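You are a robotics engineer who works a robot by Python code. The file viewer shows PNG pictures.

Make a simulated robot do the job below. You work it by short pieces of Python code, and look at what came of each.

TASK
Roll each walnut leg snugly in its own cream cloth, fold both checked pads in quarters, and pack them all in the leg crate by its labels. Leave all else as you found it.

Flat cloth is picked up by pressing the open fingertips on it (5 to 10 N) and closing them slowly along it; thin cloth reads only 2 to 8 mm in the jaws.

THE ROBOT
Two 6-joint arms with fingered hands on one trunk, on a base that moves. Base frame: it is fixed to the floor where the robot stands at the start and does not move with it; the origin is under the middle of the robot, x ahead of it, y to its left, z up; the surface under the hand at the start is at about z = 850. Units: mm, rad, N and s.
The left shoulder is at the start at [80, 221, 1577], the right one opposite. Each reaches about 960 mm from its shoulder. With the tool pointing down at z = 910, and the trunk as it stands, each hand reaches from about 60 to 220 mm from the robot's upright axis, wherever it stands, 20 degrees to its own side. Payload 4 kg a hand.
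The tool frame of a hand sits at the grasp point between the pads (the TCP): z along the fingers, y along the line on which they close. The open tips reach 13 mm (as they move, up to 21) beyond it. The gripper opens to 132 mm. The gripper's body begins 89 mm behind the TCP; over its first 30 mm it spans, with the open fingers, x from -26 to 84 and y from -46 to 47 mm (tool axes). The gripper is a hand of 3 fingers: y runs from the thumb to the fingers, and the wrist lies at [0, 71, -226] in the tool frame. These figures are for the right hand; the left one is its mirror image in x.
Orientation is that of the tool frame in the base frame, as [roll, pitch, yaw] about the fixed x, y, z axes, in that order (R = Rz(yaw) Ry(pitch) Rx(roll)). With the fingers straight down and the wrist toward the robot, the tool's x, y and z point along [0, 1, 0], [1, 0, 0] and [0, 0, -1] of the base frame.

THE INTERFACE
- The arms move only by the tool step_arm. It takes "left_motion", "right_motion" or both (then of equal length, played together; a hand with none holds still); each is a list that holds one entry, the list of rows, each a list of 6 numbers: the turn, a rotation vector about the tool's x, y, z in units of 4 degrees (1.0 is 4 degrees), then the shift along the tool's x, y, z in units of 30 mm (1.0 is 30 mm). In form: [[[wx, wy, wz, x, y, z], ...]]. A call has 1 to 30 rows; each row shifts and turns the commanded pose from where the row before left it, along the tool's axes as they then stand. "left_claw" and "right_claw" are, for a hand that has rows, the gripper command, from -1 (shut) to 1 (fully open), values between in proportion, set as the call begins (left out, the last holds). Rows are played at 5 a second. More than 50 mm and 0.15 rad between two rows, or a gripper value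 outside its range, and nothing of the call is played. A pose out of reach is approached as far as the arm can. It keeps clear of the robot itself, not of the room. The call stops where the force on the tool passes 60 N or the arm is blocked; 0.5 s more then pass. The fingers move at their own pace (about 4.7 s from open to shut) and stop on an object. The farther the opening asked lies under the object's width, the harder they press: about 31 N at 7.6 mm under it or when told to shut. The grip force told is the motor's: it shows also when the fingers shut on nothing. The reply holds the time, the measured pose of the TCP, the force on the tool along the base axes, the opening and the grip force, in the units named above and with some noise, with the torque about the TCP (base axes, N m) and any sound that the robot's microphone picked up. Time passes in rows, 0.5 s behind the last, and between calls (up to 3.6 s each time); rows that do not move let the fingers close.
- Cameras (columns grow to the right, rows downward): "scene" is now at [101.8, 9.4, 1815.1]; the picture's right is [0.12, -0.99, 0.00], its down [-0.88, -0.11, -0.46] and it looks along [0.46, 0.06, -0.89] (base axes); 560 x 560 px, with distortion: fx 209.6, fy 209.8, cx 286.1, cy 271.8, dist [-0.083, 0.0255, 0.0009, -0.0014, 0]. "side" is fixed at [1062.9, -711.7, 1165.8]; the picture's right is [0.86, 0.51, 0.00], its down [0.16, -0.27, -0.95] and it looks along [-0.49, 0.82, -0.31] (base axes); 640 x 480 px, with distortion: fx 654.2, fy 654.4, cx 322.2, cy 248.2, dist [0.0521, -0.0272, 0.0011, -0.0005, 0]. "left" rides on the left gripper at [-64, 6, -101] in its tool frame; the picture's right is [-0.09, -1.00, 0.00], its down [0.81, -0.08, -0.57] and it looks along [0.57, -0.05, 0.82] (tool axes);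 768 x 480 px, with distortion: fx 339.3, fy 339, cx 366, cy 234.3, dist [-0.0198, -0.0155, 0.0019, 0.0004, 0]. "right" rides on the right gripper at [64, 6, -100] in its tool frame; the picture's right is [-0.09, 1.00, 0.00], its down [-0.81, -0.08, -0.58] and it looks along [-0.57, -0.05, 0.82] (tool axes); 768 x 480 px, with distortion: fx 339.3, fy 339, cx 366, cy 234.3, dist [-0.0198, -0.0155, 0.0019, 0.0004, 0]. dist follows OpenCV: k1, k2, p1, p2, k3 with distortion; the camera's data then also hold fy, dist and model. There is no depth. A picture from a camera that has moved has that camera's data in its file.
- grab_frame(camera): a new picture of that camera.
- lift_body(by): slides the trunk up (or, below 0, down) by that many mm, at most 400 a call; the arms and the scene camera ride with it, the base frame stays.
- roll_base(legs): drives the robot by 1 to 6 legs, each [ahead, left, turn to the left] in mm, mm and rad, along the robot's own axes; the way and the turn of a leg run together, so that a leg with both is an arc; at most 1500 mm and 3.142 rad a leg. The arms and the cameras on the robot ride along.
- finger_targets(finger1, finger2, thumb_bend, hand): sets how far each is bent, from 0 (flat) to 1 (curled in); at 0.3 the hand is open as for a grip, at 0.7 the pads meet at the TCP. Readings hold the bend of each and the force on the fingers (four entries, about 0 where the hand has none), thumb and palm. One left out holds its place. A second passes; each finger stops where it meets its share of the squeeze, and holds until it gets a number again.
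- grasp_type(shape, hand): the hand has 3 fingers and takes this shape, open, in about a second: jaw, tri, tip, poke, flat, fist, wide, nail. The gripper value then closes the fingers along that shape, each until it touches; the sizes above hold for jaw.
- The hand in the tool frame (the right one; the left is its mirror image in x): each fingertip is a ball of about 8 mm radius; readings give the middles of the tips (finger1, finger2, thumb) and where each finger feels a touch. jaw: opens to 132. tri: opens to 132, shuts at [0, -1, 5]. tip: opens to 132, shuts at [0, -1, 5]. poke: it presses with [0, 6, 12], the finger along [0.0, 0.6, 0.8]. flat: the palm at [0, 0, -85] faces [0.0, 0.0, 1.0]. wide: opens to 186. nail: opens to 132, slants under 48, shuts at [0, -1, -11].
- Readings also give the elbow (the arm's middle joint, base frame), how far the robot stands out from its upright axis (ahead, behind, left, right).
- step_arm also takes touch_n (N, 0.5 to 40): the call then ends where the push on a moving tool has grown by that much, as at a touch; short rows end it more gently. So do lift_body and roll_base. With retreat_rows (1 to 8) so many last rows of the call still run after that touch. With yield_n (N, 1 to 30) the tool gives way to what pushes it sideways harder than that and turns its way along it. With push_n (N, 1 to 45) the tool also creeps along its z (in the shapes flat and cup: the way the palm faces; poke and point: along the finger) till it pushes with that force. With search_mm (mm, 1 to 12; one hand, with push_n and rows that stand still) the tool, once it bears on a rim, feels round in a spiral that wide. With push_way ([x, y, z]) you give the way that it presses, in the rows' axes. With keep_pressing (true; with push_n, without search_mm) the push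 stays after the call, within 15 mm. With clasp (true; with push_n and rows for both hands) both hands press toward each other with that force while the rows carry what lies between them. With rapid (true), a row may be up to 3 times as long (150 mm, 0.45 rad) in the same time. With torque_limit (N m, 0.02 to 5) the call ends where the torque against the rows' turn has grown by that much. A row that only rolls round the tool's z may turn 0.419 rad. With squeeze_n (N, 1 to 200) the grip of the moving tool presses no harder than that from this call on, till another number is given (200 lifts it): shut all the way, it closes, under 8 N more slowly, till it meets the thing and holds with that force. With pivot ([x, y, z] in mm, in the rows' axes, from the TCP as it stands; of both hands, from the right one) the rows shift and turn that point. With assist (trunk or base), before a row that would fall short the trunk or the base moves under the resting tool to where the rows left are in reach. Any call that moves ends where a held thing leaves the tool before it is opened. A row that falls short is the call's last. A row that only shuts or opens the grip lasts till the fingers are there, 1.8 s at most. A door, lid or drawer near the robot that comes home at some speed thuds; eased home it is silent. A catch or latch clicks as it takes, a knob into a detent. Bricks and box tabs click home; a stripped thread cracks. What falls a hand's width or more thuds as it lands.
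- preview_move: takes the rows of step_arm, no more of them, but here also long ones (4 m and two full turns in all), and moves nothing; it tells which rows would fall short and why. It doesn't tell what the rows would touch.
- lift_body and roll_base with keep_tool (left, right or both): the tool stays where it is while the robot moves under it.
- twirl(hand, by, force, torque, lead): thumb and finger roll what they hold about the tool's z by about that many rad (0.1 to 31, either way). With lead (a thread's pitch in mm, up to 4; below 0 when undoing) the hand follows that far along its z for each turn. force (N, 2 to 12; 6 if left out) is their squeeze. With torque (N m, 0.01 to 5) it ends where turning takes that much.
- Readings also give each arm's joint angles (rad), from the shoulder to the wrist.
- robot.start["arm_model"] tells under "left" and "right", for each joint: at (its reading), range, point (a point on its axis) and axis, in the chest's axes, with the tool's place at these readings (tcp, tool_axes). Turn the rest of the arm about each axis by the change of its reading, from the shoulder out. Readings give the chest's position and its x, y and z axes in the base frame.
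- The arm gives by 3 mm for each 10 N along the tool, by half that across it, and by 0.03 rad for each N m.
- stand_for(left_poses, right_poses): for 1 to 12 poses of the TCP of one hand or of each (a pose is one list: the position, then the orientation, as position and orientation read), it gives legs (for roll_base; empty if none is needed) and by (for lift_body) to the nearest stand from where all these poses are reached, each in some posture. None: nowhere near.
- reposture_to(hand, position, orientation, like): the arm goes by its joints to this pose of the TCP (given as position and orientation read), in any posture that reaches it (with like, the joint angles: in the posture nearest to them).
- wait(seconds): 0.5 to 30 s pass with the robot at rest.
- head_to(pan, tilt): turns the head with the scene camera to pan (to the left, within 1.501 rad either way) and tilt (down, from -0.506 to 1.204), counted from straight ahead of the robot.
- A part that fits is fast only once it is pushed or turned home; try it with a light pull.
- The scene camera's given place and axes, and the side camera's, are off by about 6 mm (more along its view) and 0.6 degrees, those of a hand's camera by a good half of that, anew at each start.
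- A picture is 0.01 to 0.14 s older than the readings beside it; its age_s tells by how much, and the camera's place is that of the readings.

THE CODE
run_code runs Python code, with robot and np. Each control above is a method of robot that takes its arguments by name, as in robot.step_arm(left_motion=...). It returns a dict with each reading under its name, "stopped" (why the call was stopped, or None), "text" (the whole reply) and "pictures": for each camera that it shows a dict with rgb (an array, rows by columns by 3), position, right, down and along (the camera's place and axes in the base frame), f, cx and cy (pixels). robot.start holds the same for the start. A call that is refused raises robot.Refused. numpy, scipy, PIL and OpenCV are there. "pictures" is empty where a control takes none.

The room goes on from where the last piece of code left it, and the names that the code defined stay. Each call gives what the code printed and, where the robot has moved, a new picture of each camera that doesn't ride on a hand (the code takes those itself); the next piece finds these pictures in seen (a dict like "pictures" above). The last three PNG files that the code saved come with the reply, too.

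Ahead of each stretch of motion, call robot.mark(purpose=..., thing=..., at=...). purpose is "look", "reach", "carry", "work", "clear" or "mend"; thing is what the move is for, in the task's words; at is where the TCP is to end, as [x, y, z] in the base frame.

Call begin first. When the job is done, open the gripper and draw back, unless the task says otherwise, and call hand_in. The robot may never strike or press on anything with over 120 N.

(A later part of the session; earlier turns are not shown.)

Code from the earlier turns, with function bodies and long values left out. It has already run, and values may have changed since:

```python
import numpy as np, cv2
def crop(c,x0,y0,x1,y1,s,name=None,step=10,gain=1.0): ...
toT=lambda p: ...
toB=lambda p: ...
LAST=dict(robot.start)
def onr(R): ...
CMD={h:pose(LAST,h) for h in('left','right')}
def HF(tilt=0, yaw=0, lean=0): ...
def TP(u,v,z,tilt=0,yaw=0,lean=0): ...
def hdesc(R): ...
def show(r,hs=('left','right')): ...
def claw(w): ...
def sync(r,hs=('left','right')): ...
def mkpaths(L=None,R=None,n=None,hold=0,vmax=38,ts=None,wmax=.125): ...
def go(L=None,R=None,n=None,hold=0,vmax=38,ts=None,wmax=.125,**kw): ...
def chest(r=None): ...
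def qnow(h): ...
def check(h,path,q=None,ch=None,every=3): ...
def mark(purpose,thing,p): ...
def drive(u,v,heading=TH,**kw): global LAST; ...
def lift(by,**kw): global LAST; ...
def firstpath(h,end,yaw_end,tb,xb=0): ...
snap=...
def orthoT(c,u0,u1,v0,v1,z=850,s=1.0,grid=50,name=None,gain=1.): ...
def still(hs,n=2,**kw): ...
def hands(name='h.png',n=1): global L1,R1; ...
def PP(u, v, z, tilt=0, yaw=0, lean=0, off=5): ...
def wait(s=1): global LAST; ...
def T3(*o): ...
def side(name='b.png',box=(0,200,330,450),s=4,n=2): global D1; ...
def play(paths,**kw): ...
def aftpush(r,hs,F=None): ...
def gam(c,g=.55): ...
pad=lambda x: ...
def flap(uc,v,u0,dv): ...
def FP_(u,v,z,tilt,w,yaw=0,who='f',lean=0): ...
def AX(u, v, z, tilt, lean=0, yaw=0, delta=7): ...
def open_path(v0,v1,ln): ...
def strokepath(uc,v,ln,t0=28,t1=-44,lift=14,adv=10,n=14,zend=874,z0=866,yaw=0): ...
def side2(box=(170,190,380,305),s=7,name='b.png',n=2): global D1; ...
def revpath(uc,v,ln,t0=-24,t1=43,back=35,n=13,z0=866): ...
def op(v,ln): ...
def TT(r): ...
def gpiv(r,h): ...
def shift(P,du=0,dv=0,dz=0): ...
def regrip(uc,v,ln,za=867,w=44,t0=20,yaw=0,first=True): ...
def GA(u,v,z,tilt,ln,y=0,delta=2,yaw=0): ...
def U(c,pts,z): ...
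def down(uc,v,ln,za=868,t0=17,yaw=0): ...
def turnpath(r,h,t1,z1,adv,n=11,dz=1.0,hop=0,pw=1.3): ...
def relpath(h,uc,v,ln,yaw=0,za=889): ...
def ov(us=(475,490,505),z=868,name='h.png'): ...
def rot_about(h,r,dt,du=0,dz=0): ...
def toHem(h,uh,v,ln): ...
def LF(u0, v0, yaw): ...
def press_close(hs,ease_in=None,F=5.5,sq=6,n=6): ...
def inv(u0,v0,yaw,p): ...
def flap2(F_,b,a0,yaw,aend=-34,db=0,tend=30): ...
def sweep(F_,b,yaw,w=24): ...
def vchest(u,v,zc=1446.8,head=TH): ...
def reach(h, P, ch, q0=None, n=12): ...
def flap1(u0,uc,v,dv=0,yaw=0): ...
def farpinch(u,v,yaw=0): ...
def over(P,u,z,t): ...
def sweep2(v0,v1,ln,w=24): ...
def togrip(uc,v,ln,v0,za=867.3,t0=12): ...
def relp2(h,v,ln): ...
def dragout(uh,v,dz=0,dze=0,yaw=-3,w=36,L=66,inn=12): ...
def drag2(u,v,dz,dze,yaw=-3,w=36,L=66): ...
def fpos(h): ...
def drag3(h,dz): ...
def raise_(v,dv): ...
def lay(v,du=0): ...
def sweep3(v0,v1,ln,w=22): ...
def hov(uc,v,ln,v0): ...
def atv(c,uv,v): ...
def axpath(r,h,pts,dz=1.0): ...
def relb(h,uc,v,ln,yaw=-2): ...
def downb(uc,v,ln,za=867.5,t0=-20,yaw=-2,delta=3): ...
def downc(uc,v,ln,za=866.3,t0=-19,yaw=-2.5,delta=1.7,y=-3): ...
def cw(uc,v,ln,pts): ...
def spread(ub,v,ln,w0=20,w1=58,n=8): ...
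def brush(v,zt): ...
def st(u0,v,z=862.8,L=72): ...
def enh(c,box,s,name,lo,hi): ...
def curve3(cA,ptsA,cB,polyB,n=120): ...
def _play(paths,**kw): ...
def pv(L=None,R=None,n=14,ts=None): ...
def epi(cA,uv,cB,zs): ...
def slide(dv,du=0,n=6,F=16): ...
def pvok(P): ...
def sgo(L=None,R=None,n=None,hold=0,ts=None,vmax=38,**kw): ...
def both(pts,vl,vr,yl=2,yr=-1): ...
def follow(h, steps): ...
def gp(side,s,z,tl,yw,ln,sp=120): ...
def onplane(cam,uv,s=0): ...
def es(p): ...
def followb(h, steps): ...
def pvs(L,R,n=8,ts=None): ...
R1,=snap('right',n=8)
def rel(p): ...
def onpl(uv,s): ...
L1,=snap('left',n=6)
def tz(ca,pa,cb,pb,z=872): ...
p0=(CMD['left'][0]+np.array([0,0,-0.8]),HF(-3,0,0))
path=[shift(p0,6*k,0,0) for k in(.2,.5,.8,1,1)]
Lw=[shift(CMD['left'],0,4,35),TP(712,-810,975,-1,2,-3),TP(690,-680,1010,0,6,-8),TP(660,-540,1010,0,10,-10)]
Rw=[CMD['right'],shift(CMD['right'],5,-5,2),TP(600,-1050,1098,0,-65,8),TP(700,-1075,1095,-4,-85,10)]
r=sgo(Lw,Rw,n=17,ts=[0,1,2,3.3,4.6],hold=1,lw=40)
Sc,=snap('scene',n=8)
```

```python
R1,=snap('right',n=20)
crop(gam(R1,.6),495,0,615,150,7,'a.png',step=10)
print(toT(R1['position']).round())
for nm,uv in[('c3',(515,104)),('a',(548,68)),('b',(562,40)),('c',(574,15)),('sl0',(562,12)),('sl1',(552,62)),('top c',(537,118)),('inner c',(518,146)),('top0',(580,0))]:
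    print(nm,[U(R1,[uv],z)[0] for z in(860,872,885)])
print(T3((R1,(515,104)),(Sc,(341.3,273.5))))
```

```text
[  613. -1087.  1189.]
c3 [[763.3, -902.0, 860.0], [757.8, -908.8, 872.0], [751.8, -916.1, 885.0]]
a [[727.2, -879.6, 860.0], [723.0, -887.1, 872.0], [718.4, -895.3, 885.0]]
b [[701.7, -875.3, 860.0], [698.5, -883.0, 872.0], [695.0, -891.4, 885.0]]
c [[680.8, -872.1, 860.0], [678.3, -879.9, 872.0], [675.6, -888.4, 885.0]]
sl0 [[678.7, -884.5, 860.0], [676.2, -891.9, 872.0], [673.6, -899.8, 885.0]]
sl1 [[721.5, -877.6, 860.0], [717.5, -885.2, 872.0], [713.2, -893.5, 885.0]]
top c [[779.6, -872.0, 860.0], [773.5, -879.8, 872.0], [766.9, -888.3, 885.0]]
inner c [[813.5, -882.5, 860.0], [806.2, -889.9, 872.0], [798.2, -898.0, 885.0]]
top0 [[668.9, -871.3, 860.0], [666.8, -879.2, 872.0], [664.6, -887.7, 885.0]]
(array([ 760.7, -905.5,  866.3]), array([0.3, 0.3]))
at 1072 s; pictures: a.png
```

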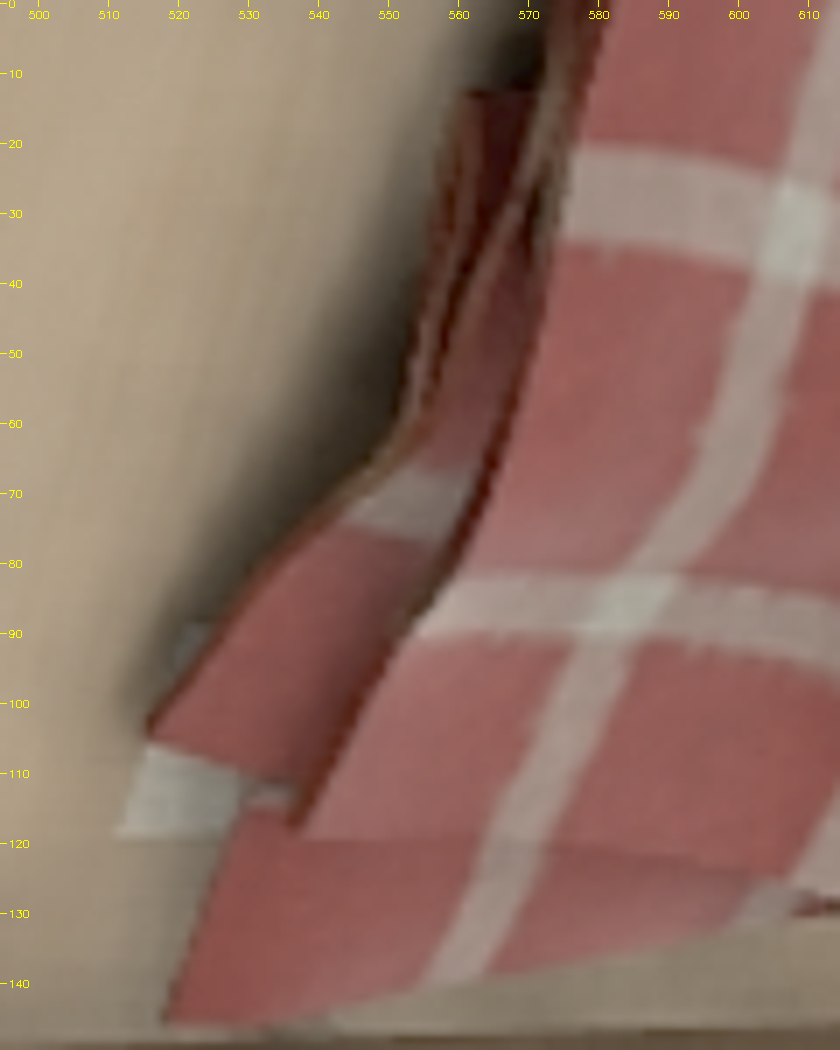

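```python
Lw=[TP(700,-720,1015,-4,6,-6),TP(742,-870,985,-12,2,-2),FP_(773,-897,905,-15,32,0,'t',0)]
Rw=[shift(CMD['right'],-40,-5,0),TP(600,-1090,1098,0,-70,8),TP(560,-1095,1098,0,-62,8)]
print(pvs(Lw+[FP_(773,-897,867,-15,32,0,'t',0),FP_(805,-890,910,-15,0,0,'t',0)],Rw+Rw[-1:]*2,22,ts=[0,1,2,3,3.5,4]))
print(pvs(Lw+[FP_(773,-897,867,-15,32,0,'t',0),FP_(805,-890,910,-15,0,0,'t',0)],None,22))
```

```text
left hand would fall short: row 16, 17, 18, 20 (row 16: the arm is stretched; short by 12.0 mm and 0.0 rad; the last pose is in re
left hand would fall short: row 17, 18, 19, 20 (row 17: the arm is stretched; short by 19.0 mm and 0.0 rad; the last pose is in re
at 1072 s; pictures: scene, side
```

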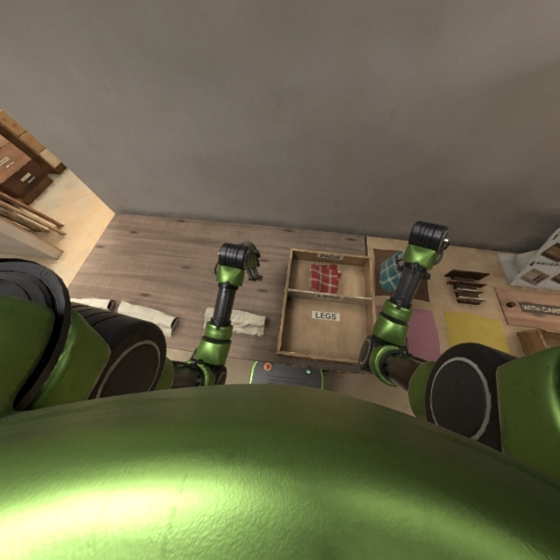

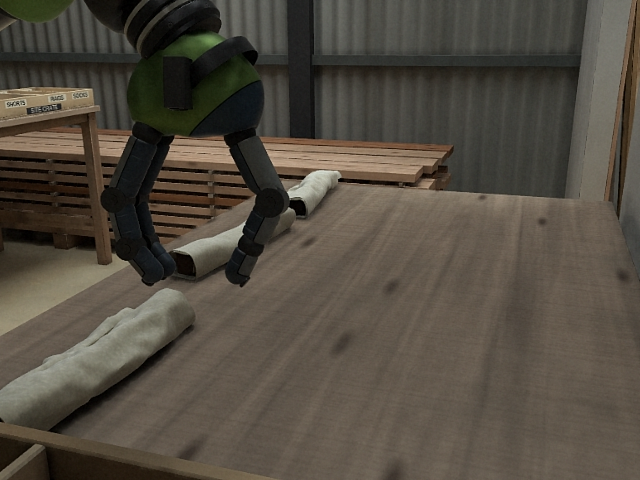

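```python
def F1(u,v,z,tilt,yaw,lean): # pose of the shut left hand by its outer fingertip
    R=HF(tilt,yaw,lean); return (toB([u,v,z])-R@np.array([-12,5,5.]),R)
print(LAST['left_fingertips'])
for zc in(1514,1470,1450):
    print(zc)
    followb('left',[(CMD['left'],191,-703,zc),(F1(735,-860,985,15,8,-6),191,-703,zc),(F1(750,-897,872,26,12,-8),191,-703,zc),(F1(785,-893,870,32,12,-8),191,-703,zc)])
    followb('right',[(CMD['right'],191,-703,zc)])
P=F1(750,-897,872,26,12,-8)
for nm,x in[('f1',(-12,5,5)),('f2',(12,5,5)),('th',(0,-4,4)),('f1 dist',(-12,24,-13)),('f1 mid',(-12,42,-40)),('th mid',(0,-42,-40)),('cam',(-64,6,-101))]:
    print(nm,toT(P[0]+P[1]@np.array(x,float)).round())
P=F1(785,-893,870,32,12,-8); print('end th mid',toT(P[0]+P[1]@np.array((0,-42,-40.))).round(),'th dist',toT(P[0]+P[1]@np.array((0,-24,-13.))).round())
```

```text
[[-12.1, 28.4, 5.0], [11.6, 27.8, 4.8], [0.0, -29.4, 4.3]]
1514
    ([-0.1, -0.14, 2.1, -0.05, -1.24, -2.81], 0.0)
    ([-0.84, 0.37, 1.35, -0.79, -1.14, -1.98], 0.0)
    ([-0.94, 0.61, 0.53, -1.34, -0.98, -1.16], 0.0)
    ([-0.91, 0.78, 0.14, -1.61, -0.98, -0.85], 0.066)
    ([0.25, 0.17, 2.03, -0.55, -1.78, -2.09], 0.0)
1470
    ([-0.1, -0.1, 2.2, -0.04, -1.38, -2.81], 0.0)
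    ([-0.84, 0.38, 1.46, -0.76, -1.23, -2.07], 0.0)
    ([-0.94, 0.5, 0.85, -1.21, -1.04, -1.41], 0.0)
    ([-0.91, 0.6, 0.62, -1.41, -1.01, -1.2], 0.0)
    ([0.25, 0.23, 2.1, -0.56, -1.89, -2.15], 0.0)
1450
    ([-0.1, -0.08, 2.23, -0.04, -1.44, -2.82], 0.0)
    ([-0.84, 0.39, 1.5, -0.75, -1.27, -2.11], 0.0)
    ([-0.94, 0.48, 0.95, -1.17, -1.07, -1.49], 0.0)
    ([-0.91, 0.56, 0.76, -1.35, -1.03, -1.31], 0.0)
    ([0.25, 0.27, 2.12, -0.58, -1.93, -2.19], 0.0)
f1 [ 750. -897.  872.]
f2 [ 755. -920.  875.]
th [ 760. -906.  878.]
f1 dist [ 725. -901.  880.]
f1 mid [ 697. -905.  896.]
th mid [ 773. -896.  934.]
cam [ 690. -844.  959.]
end th mid [ 801. -893.  934.] th dist [ 801. -897.  902.]
at 1072 s; pictures: none, as the robot has not moved
```

```python
Lw=[TP(700,-720,1000,6,8,-8),F1(738,-870,975,18,10,-7),F1(749,-896,890,26,12,-8)]
mark('mend','red checked pad',Lw[-1])
r=lift(-45,keep_tool='both')
Rw=[shift(CMD['right'],-30,-5,0),TP(640,-1092,1096,-2,-80,10),TP(630,-1095,1096,-2,-78,10)]
try: r=sgo(Lw,None,n=15,hold=1,lw=0,squeeze_n=14)
except RuntimeError: r=sgo(Lw,Rw,n=15,hold=1,lw=0,ts=[0,1,2,3])
TT(r)
hands('h.png',6)
crop(gam(R1,.7),440,0,640,170,5,'a.png',step=20)
```

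```text
t 1073.2 stopped None
  left [ 660.9 -539.5 1010.5] tilt,yaw,lean [-0.2  9.8 -9.9] err [0. 0. 0.] F [-0.3 -0.5 -0.3] w 39.8 g 0.1 ff [0.0, 0.0, 0.0, 0.1, 0.0, 0.0]
  right [  700.  -1077.   1095.3] tilt,yaw,lean [ -4.1 -85.2  10.3] err [0. 0. 0.] F [ 0.4 -0.7  1.2] w 0.0 g 14.1 ff [0.0, 0.0, 0.0, 0.0, 0.0, 0.1]
chest [345.7, -642.3, 1469.5]
t 1076.7 stopped None
  left [ 754.4 -906.5  898.4] tilt,yaw,lean [26.4 12.1 -8.2] err [ 0.9 -0.3  0.1] F [-0.5  0.2 -1.1] w 0.0 g 2.5 ff [0.1, 0.0, 0.0, 0.1, 0.0, 0.1]
   ["left joints allow a turn about the tool's z of: [1.047, -5.061]"]
   tips left [[749.3, -896.8, 889.9], [753.4, -920.2, 892.9], [758.2, -905.8, 896.2]] gap 8.7
   tips right [[688.7, -1071.2, 1085.9], [711.8, -1069.0, 1091.5], [702.2, -1089.2, 1090.8]] gap 19.0
at 1077 s; pictures: scene, side, h.png, a.png
```

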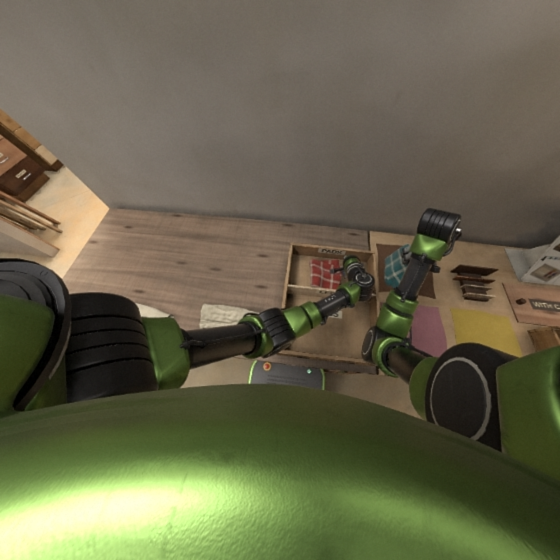

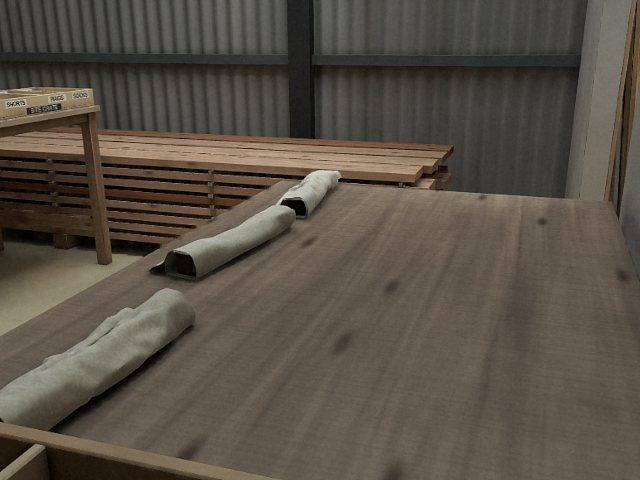

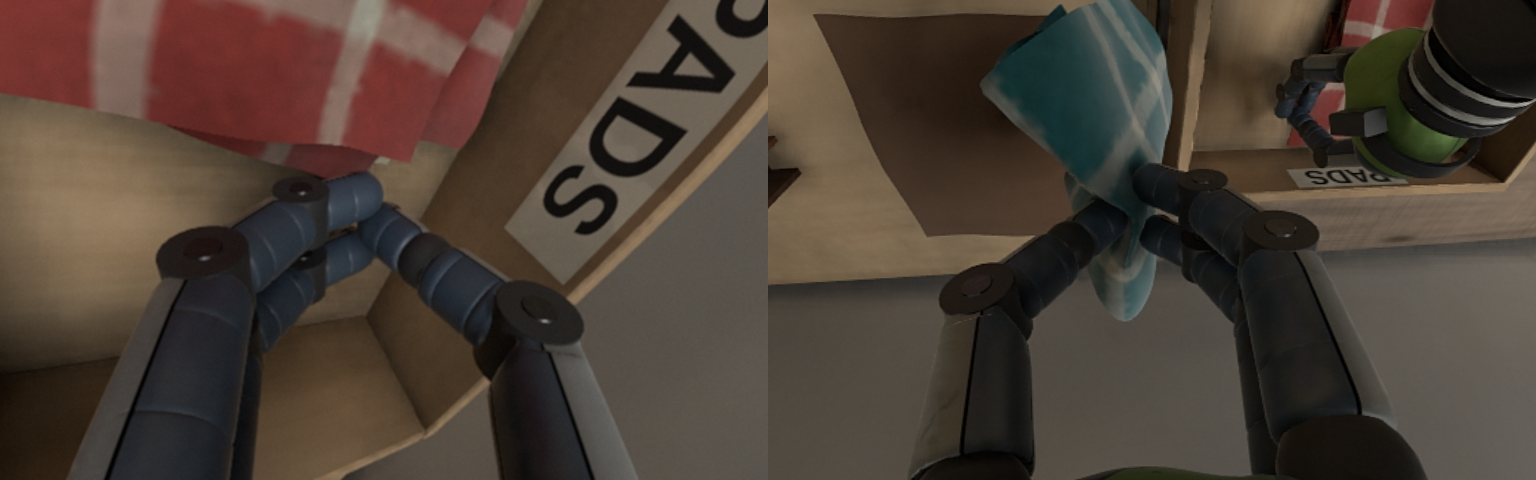

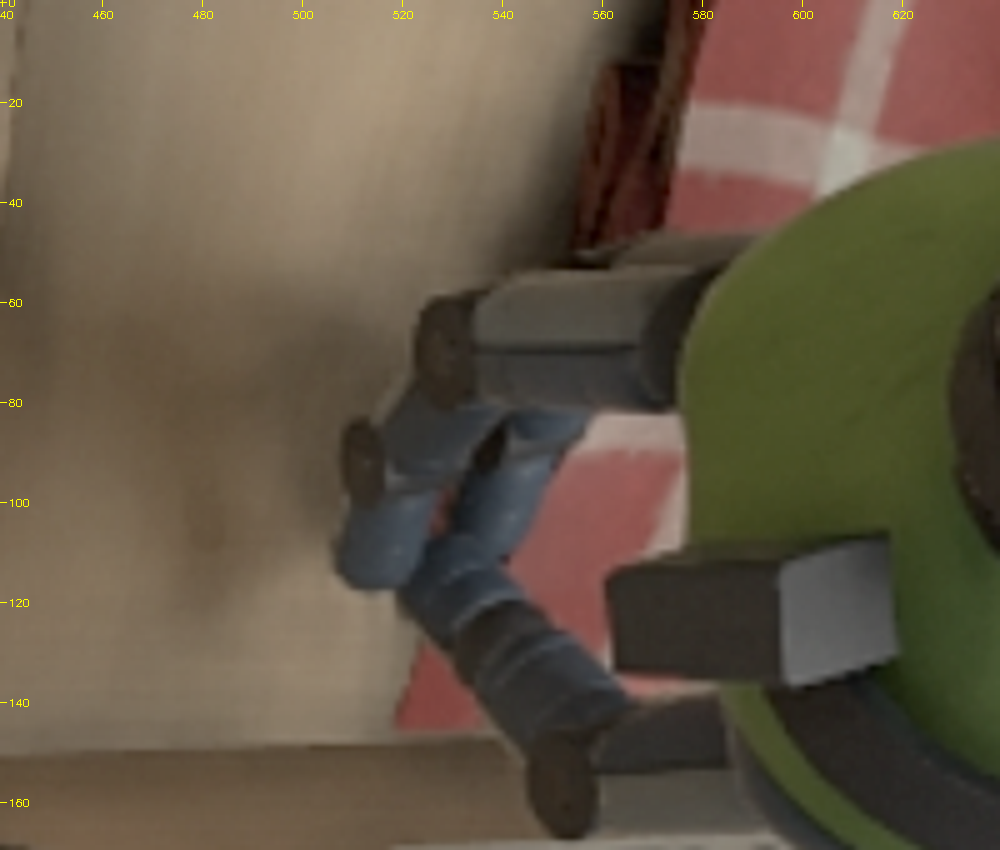

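```python
print(U(L1,[(275,165),(378,155),(365,172)],867),U(L1,[(412,162),(165,125)],882))
mark('mend','red checked pad',F1(785,-893,871,32,12,-8))
r=sgo(F1(751,-896,873,26,12,-8),None,n=3)
r=still(['left'],3,push_n=3,push_way=list(-CMD['left'][1].T@np.array([0,0,1.]))); TT(r)
```

```text
[[728.2, -902.1, 867.0], [768.7, -893.5, 867.0], [765.8, -901.7, 867.0]] [[773.2, -887.2, 882.0], [693.6, -884.9, 882.0]]
t 1078.2 stopped None
  left [ 757.1 -906.5  881.7] tilt,yaw,lean [26.3 12.1 -8.2] err [ 1.5 -0.2  0.4] F [-0.3 -0.  -1. ] w 0.0 g 14.3 ff [0.0, 0.0, 0.0, 0.1, 0.0, 0.1]
   ["left joints allow a turn about the tool's z of: [1.047, -1.047]"]
t 1079.2 stopped None
  left [ 756.9 -906.9  877.8] tilt,yaw,lean [26.4 12.1 -8.2] err [ 1.3 -0.7 -3.5] F [-0.7  0.4  0.2] w 0.0 g 14.1 ff [0.0, 0.1, 0.0, 0.0, 0.0, 0.2]
   ['left_mean force: [-0.42, 0.12, -0.51]', 'right_mean force: [0.42, -0.83, 0.83]', "left joints allow a turn about the tool's z of: [1.047, -0.873]"]
   tips left [[751.9, -896.9, 870.6], [757.9, -920.8, 873.0], [757.5, -907.4, 875.6]] gap 4.3
   tips right [[688.6, -1071.3, 1085.8], [711.8, -1069.1, 1091.4], [702.2, -1089.3, 1090.7]] gap 19.0
at 1079 s; pictures: scene, side
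```

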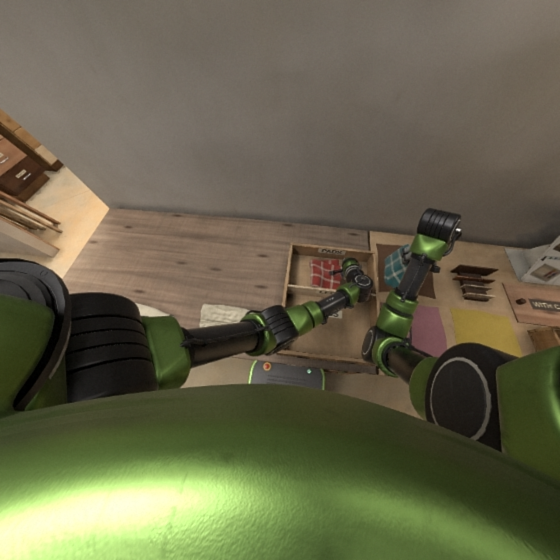

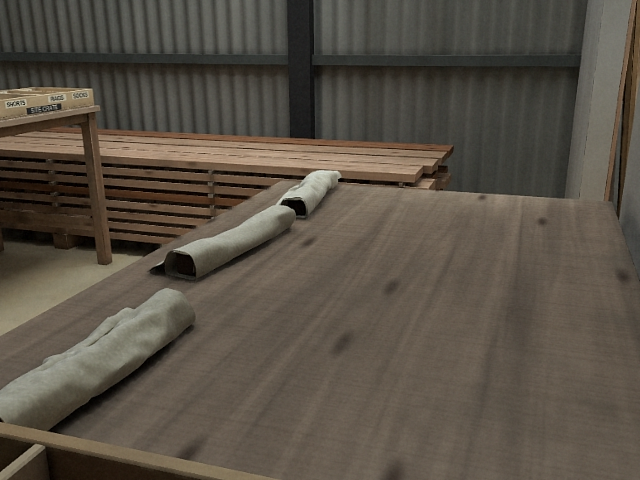

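```python
sync(r,('left',)); CMD['left']=(CMD['left'][0]+np.array([0,0,-.4]),HF(26,12,-8))
f=toT(CMD['left'][0]+CMD['left'][1]@np.array([-12,5,5.]))
path=[F1(f[0]+33*k,f[1]+2*k,f[2],26+6*k,12,-8) for k in(0,0,.1,.3,.55,.8,.95,1,1)]
r=play({'left':path},push_n=2,push_way=list(-CMD['left'][1].T@np.array([0,0,1.]))); TT(r)
hands('h.png',6)
crop(gam(R1,.7),440,0,640,170,5,'a.png',step=20)
```

```text
t 1083.4 stopped None
  left [ 789.5 -905.4  877.2] tilt,yaw,lean [32.3 12.1 -8.1] err [ 0.3 -0.4 -0.4] F [-2.1  0.7  1.1] w 0.0 g 13.8 ff [0.0, 0.0, 0.1, 0.0, 0.0, 0.0]
   ["left joints allow a turn about the tool's z of: [0.873, -0.349]"]
   tips left [[786.1, -894.1, 870.4], [791.2, -919.1, 872.2], [790.4, -905.9, 875.0]] gap 3.6
   tips right [[688.5, -1071.1, 1086.0], [711.6, -1068.9, 1091.6], [702.1, -1089.2, 1090.9]] gap 19.0
at 1084 s; pictures: scene, side, h.png, a.png
```

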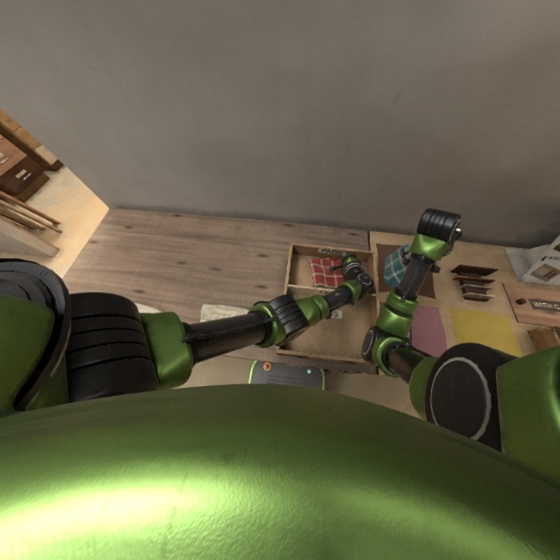

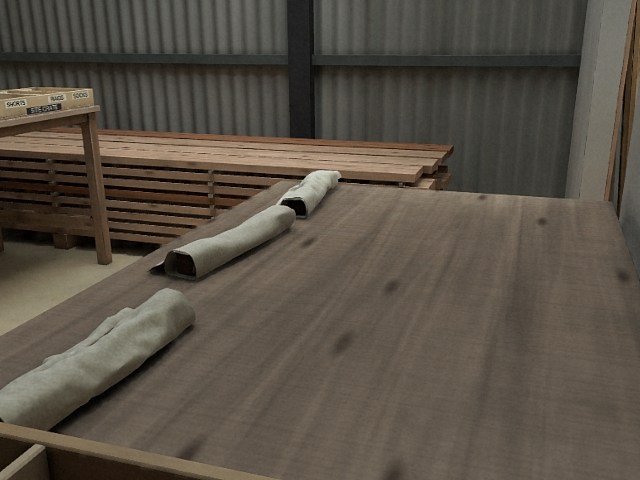

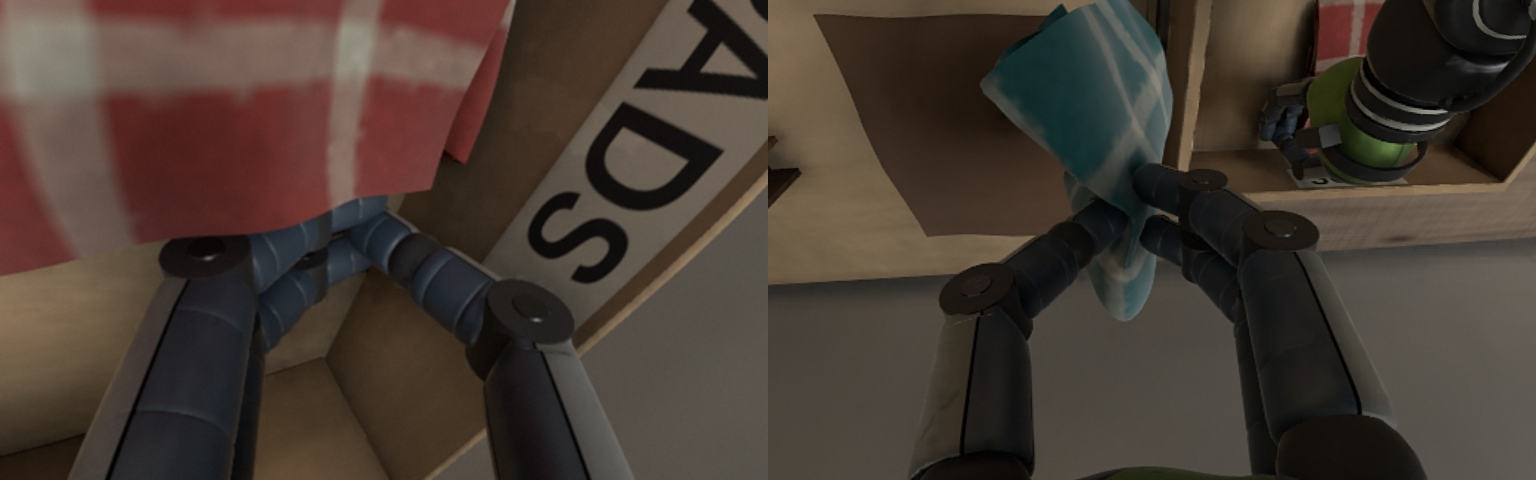

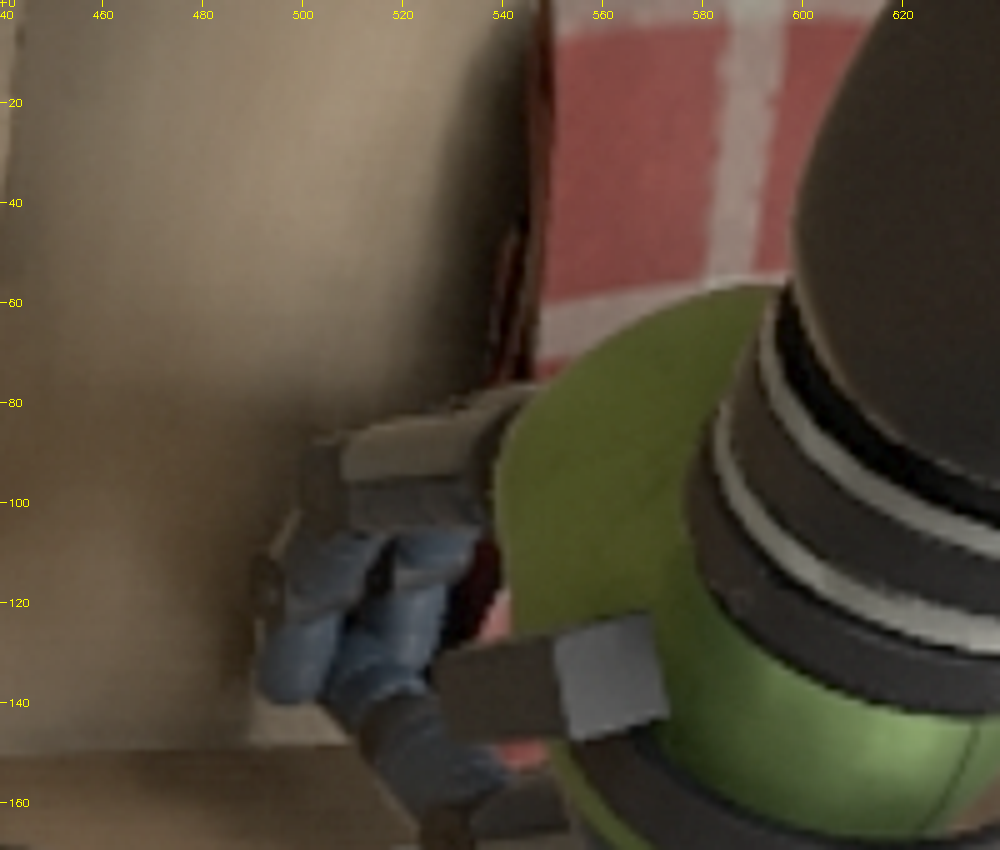

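```python
sync(r,('left',)); CMD['left']=(CMD['left'][0],HF(32,12,-8)); p0=CMD['left']
Lw=[shift(p0,-2,-4,5),shift(p0,-6,-26,9),F1(765,-935,915,26,12,-8),F1(740,-880,990,14,10,-8),TP(715,-760,1010,4,8,-10)]
print(pvs(Lw,None,16))
mark('clear','red checked pad',Lw[-1])
r=sgo(Lw,None,n=16,hold=1)
hands('h.png',10)
crop(gam(R1,.7),480,0,730,170,4,'a.png',step=20)
Sc,=snap('scene',n=8)
b=orthoT(Sc,600,860,-1000,-700,875,3.2,20,'o.png',1.3)
```

```text
every row is in reach
t 1089.4 stopped None
  left [ 714.  -759.1 1009.4] tilt,yaw,lean [  4.2   8.3 -10.1] err [-1.   0.9 -0.6] F [-0.6 -0.3 -0.7] w 0.0 g 3.1 ff [0.1, 0.1, 0.0, 0.0, 0.0, 0.0]
   ["left joints allow a turn about the tool's z of: [0.524, -1.047]"]
at 1089 s; pictures: scene, side, h.png, a.png, o.png
```

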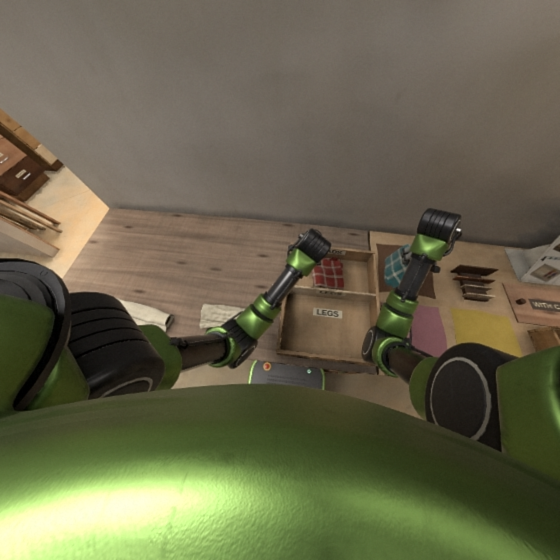

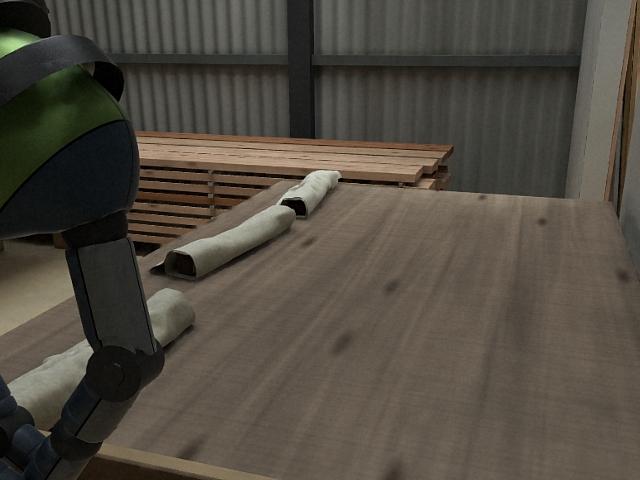

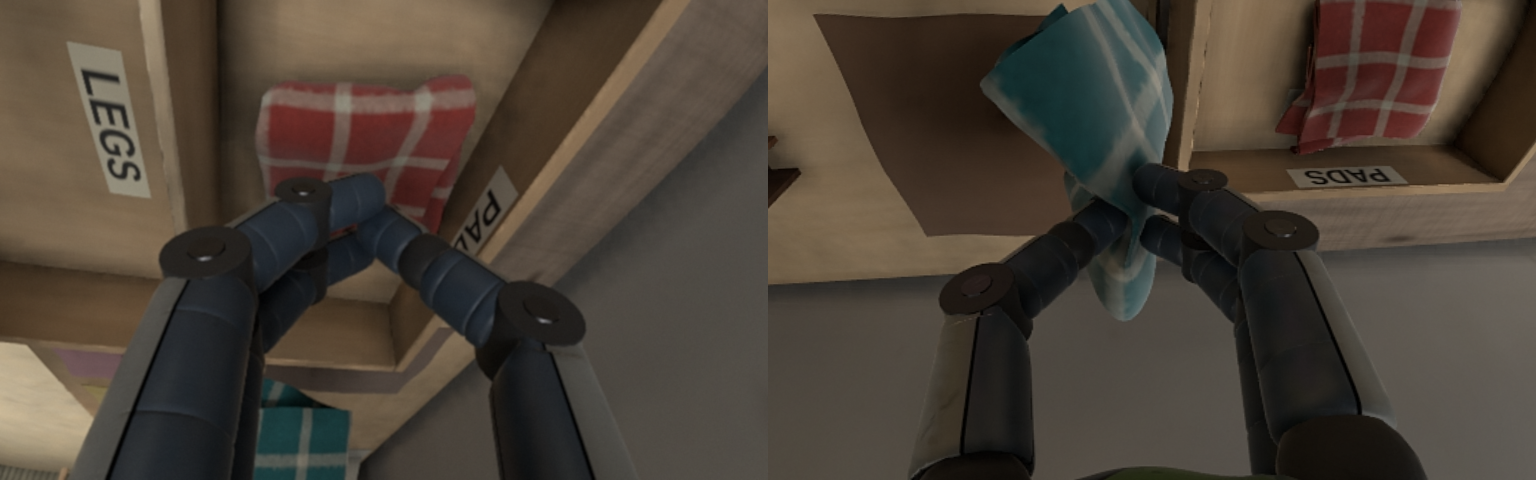

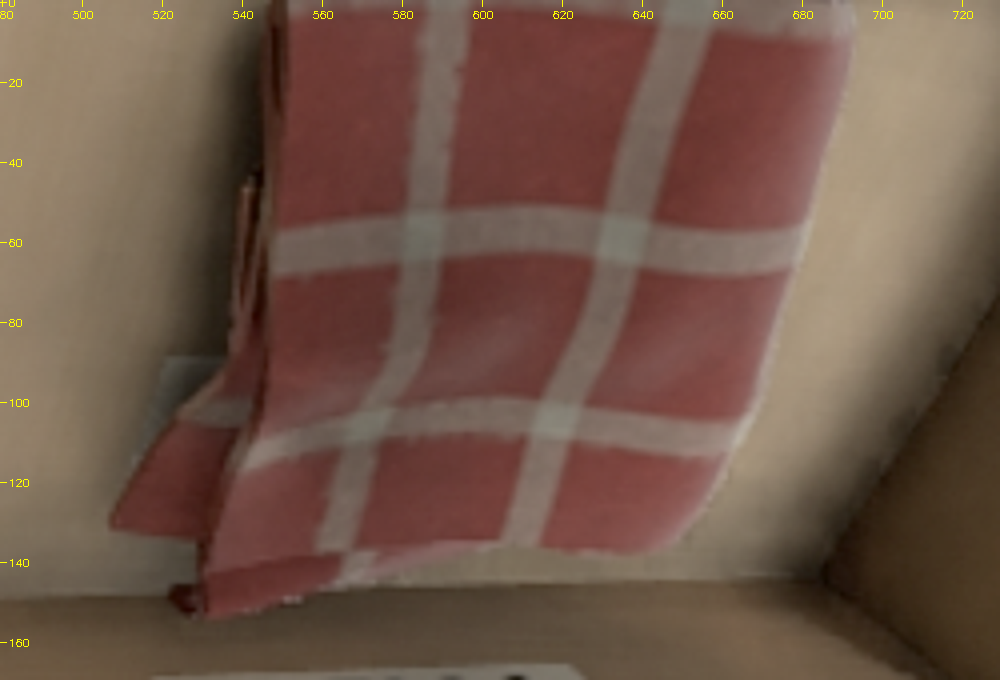

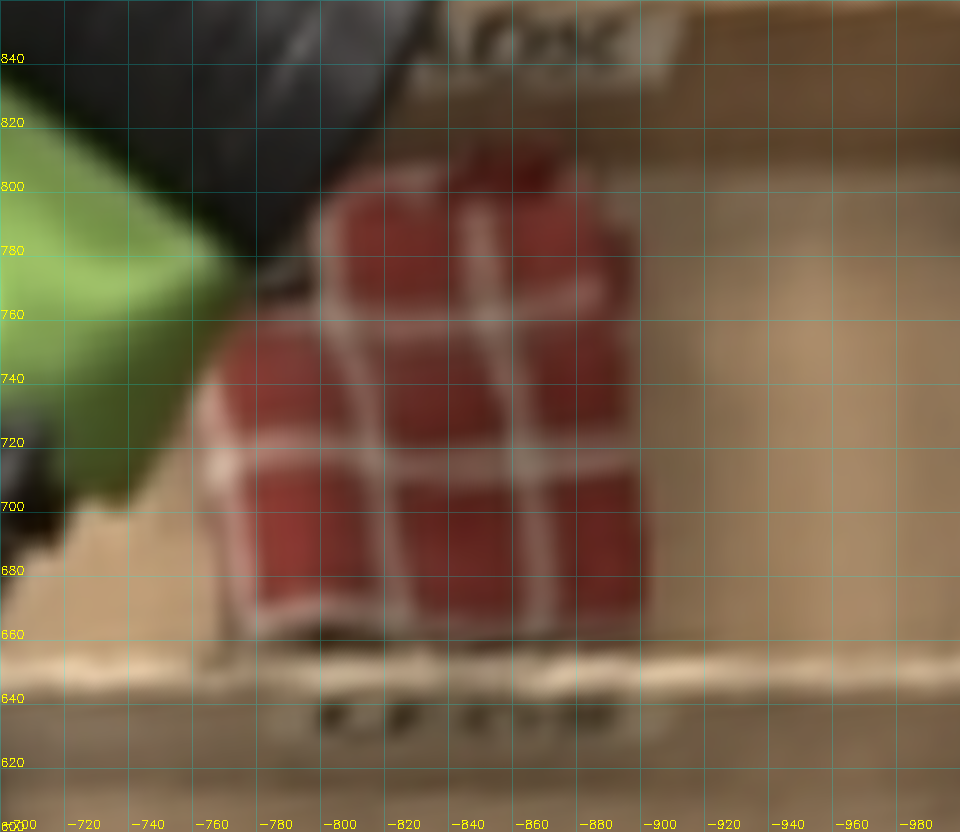

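```python
Lw=[TP(700,-650,1012,2,8,-12),TP(690,-570,1010,0,8,-14),TP(690,-560,1010,0,8,-14)]
Rw=[TP(712,-960,1092,-8,-86,12),TP(722,-790,1075,-16,-87,14),TP(724,-728,1040,-22,-88,12)]
lay=[PP(726,-752,1012,-28,-89,10),PP(728,-792,992,-33,-90,8),PP(729,-835,964,-37,-90,7),PP(730,-875,930,-39,-90,5),PP(731,-903,902,-40,-90,4)]
print(pvs(Lw,Rw,14,ts=[0,1,2,3]))
print(pvs(Lw+Lw[-1:]*5,Rw+lay,28,ts=[0,1,2,3,3.4,3.8,4.2,4.6,5]))
```

```text
right hand would fall short: row 6, 7, 8, 9, 10, 11, 12, 13, 14 (row 6: joint 5 at its end (1 is at the shoulder); short by 22.0 m
right hand would fall short: row 8, 9, 10, 12 (row 8: joint 5 at its end (1 is at the shoulder); short by 12.0 mm and 0.017 rad; a
at 1089 s; pictures: scene, side
```

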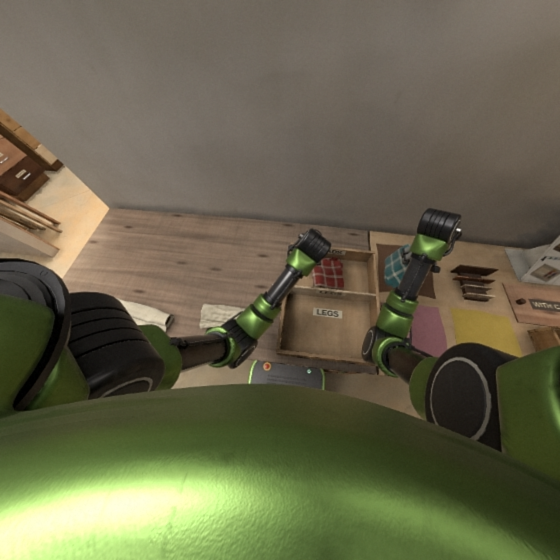

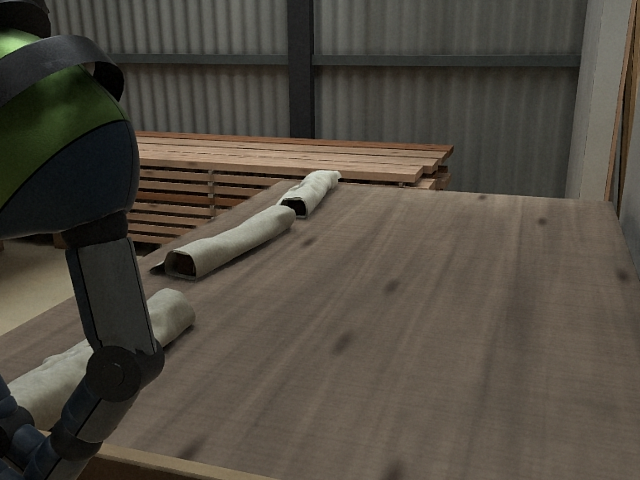

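```python
Rw=[TP(712,-960,1092,-8,-80,16),TP(720,-790,1070,-16,-82,19),TP(721,-728,1040,-22,-85,17)]
lay=[PP(724,-752,1012,-28,-87,14),PP(727,-792,992,-33,-89,10),PP(729,-835,964,-37,-90,7),PP(730,-875,930,-39,-90,5),PP(731,-903,902,-40,-90,4)]
for zc in(1470,1525,1560):
    print(zc); followb('right',[(P,191,-703,zc) for P in Rw+lay])
```

```text
1470
    ([0.02, 0.17, 2.17, -0.53, -1.9, -1.97], 0.0)
    ([-0.34, 0.18, 2.07, -0.52, -1.96, -1.57], 0.0)
    ([-0.42, 0.2, 1.94, -0.42, -1.94, -1.39], 0.0)
    ([-0.3, 0.17, 1.91, -0.28, -1.89, -1.41], 0.0)
    ([-0.16, 0.16, 1.86, -0.15, -1.86, -1.48], 0.0)
    ([-0.02, 0.16, 1.76, -0.06, -1.8, -1.57], 0.0)
    ([0.09, 0.17, 1.64, -0.01, -1.73, -1.66], 0.0)
    ([0.16, 0.19, 1.54, 0.01, -1.66, -1.73], 0.0)
1525
    ([0.02, 0.08, 2.09, -0.51, -1.76, -1.89], 0.0)
    ([-0.34, 0.11, 1.98, -0.49, -1.82, -1.49], 0.0)
    ([-0.42, 0.15, 1.84, -0.41, -1.8, -1.32], 0.0)
    ([-0.3, 0.12, 1.8, -0.27, -1.74, -1.37], 0.0)
    ([-0.16, 0.12, 1.74, -0.15, -1.71, -1.45], 0.0)
    ([-0.02, 0.14, 1.63, -0.06, -1.65, -1.56], 0.0)
    ([0.09, 0.16, 1.5, -0.01, -1.57, -1.66], 0.0)
    ([0.16, 0.19, 1.37, 0.01, -1.49, -1.73], 0.0)
1560
    ([0.02, 0.04, 2.03, -0.5, -1.67, -1.84], 0.0)
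    ([-0.34, 0.08, 1.91, -0.48, -1.73, -1.44], 0.0)
    ([-0.42, 0.12, 1.77, -0.4, -1.71, -1.28], 0.0)
    ([-0.3, 0.11, 1.72, -0.26, -1.64, -1.34], 0.0)
    ([-0.16, 0.11, 1.65, -0.15, -1.61, -1.44], 0.0)
    ([-0.02, 0.13, 1.54, -0.06, -1.55, -1.55], 0.0)
    ([0.09, 0.17, 1.38, -0.01, -1.47, -1.66], 0.0)
    ([0.16, 0.21, 1.24, 0.01, -1.38, -1.73], 0.0)
at 1089 s; pictures: none, as the robot has not moved
```

```python
print(pvs(Lw+Lw[-1:]*5,Rw+lay,28,ts=[0,1,2,3,3.4,3.8,4.2,4.6,5]))
mark('carry','teal checked pad',Rw[-1])
r=sgo(Lw,Rw,n=15,ts=[0,1.1,2.2,3],hold=1,lw=44)
hands('h.png',5)
Sc,Sd=snap('scene','side',n=4)
crop(Sc,270,225,370,310,10,'a.png',step=10,gain=1.3)
```

```text
every row is in reach
t 1093.6 stopped None
  left [ 687.6 -559.  1009.1] tilt,yaw,lean [  0.2   8.2 -14.1] err [-2.4  1.  -0.9] F [-0.1 -0.9 -0.9] w 43.7 g 0.1 ff [0.0, 0.0, 0.1, 0.0, 0.0, 0.1]
  right [ 719.3 -728.6 1040.1] tilt,yaw,lean [-22.7 -84.6  16.8] err [-1.7 -0.6  0.1] F [ 0.  -1.3  1. ] w 0.0 g 14.0 ff [0.0, 0.1, 0.0, 0.0, 0.0, 0.0]
   ["left joints allow a turn about the tool's z of: [0.175, -1.222]", "right joints allow a turn about the tool's z of: [0.0, -1.571]"]
at 1094 s; pictures: scene, side, h.png, a.png
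```

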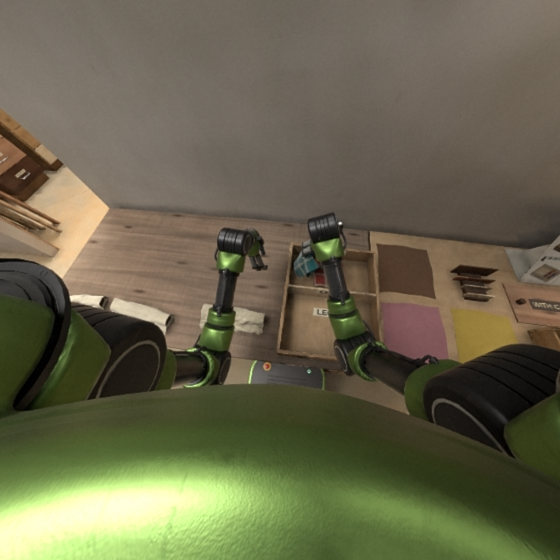

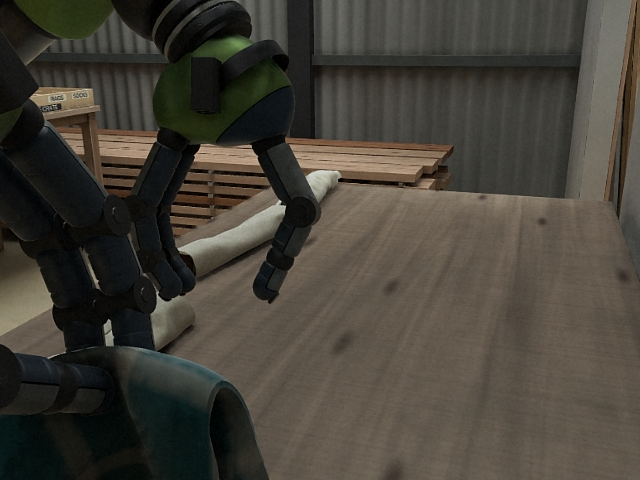

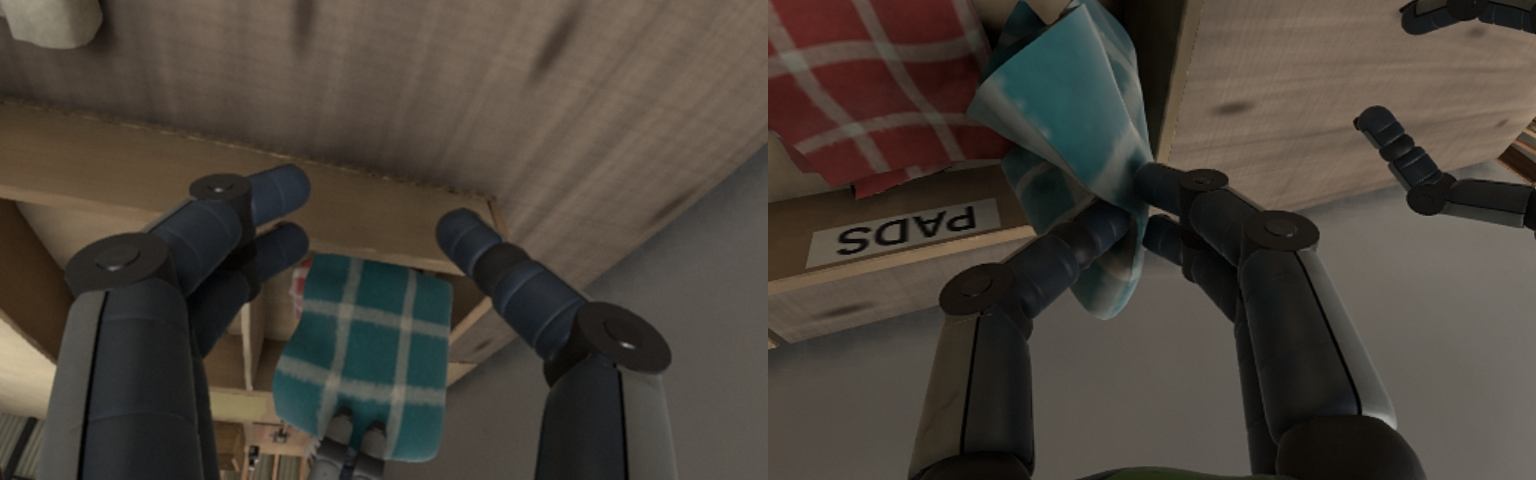

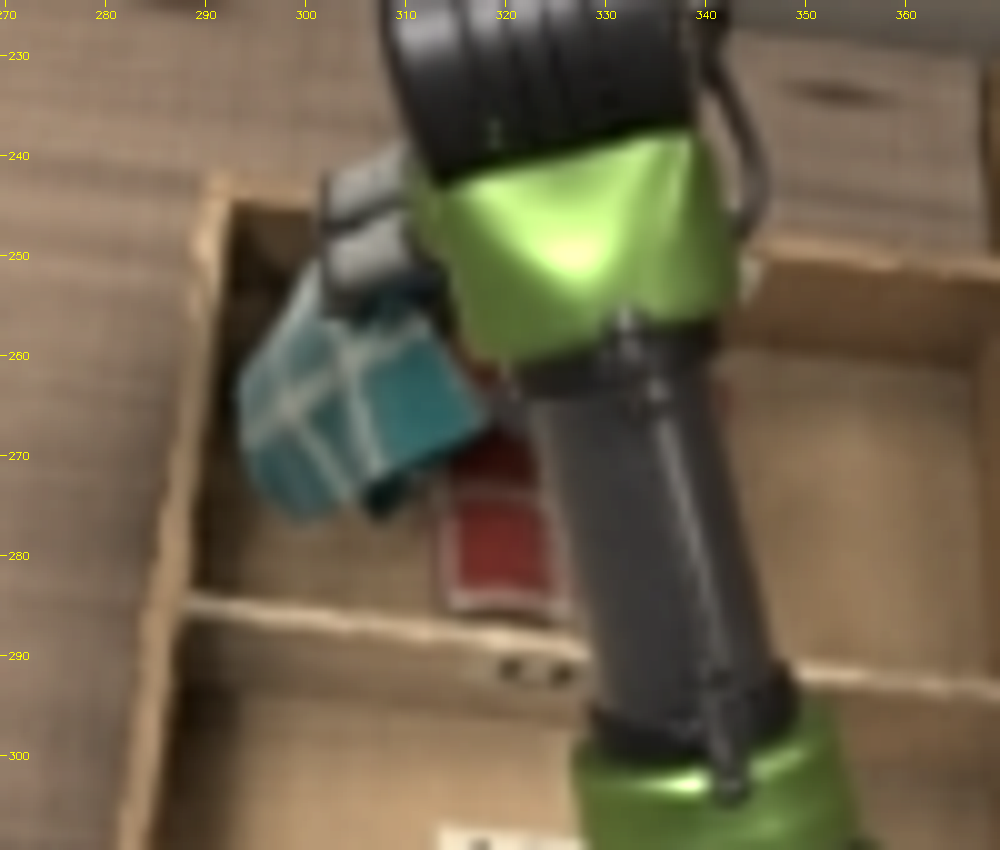

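```python
print(atv(L1,(313,255),-685),atv(L1,(452,282),-685))
lay=[PP(718,-756,1014,-28,-88,12),PP(722,-796,994,-33,-90,8),PP(725,-838,966,-37,-90,6)]
mark('carry','teal checked pad',lay[-1])
r=sgo(None,lay,n=9,hold=1)
hands('h.png',5)
Sc,=snap('scene',n=4)
crop(Sc,270,225,370,310,10,'a.png',step=10,gain=1.3)
```

```text
[ 673.3 -685.   928.4] [ 787.1 -685.   933.3]
t 1096.4 stopped None
  right [ 722.8 -841.8  969.7] tilt,yaw,lean [-37.1 -90.    5.9] err [-1.8 -0.8 -0.3] F [-0.  -0.1  2.4] w 0.0 g 13.6 ff [0.0, 0.1, 0.1, 0.0, 0.0, 0.0]
   ["right joints allow a turn about the tool's z of: [0.175, -1.396]"]
at 1097 s; pictures: scene, side, h.png, a.png
```

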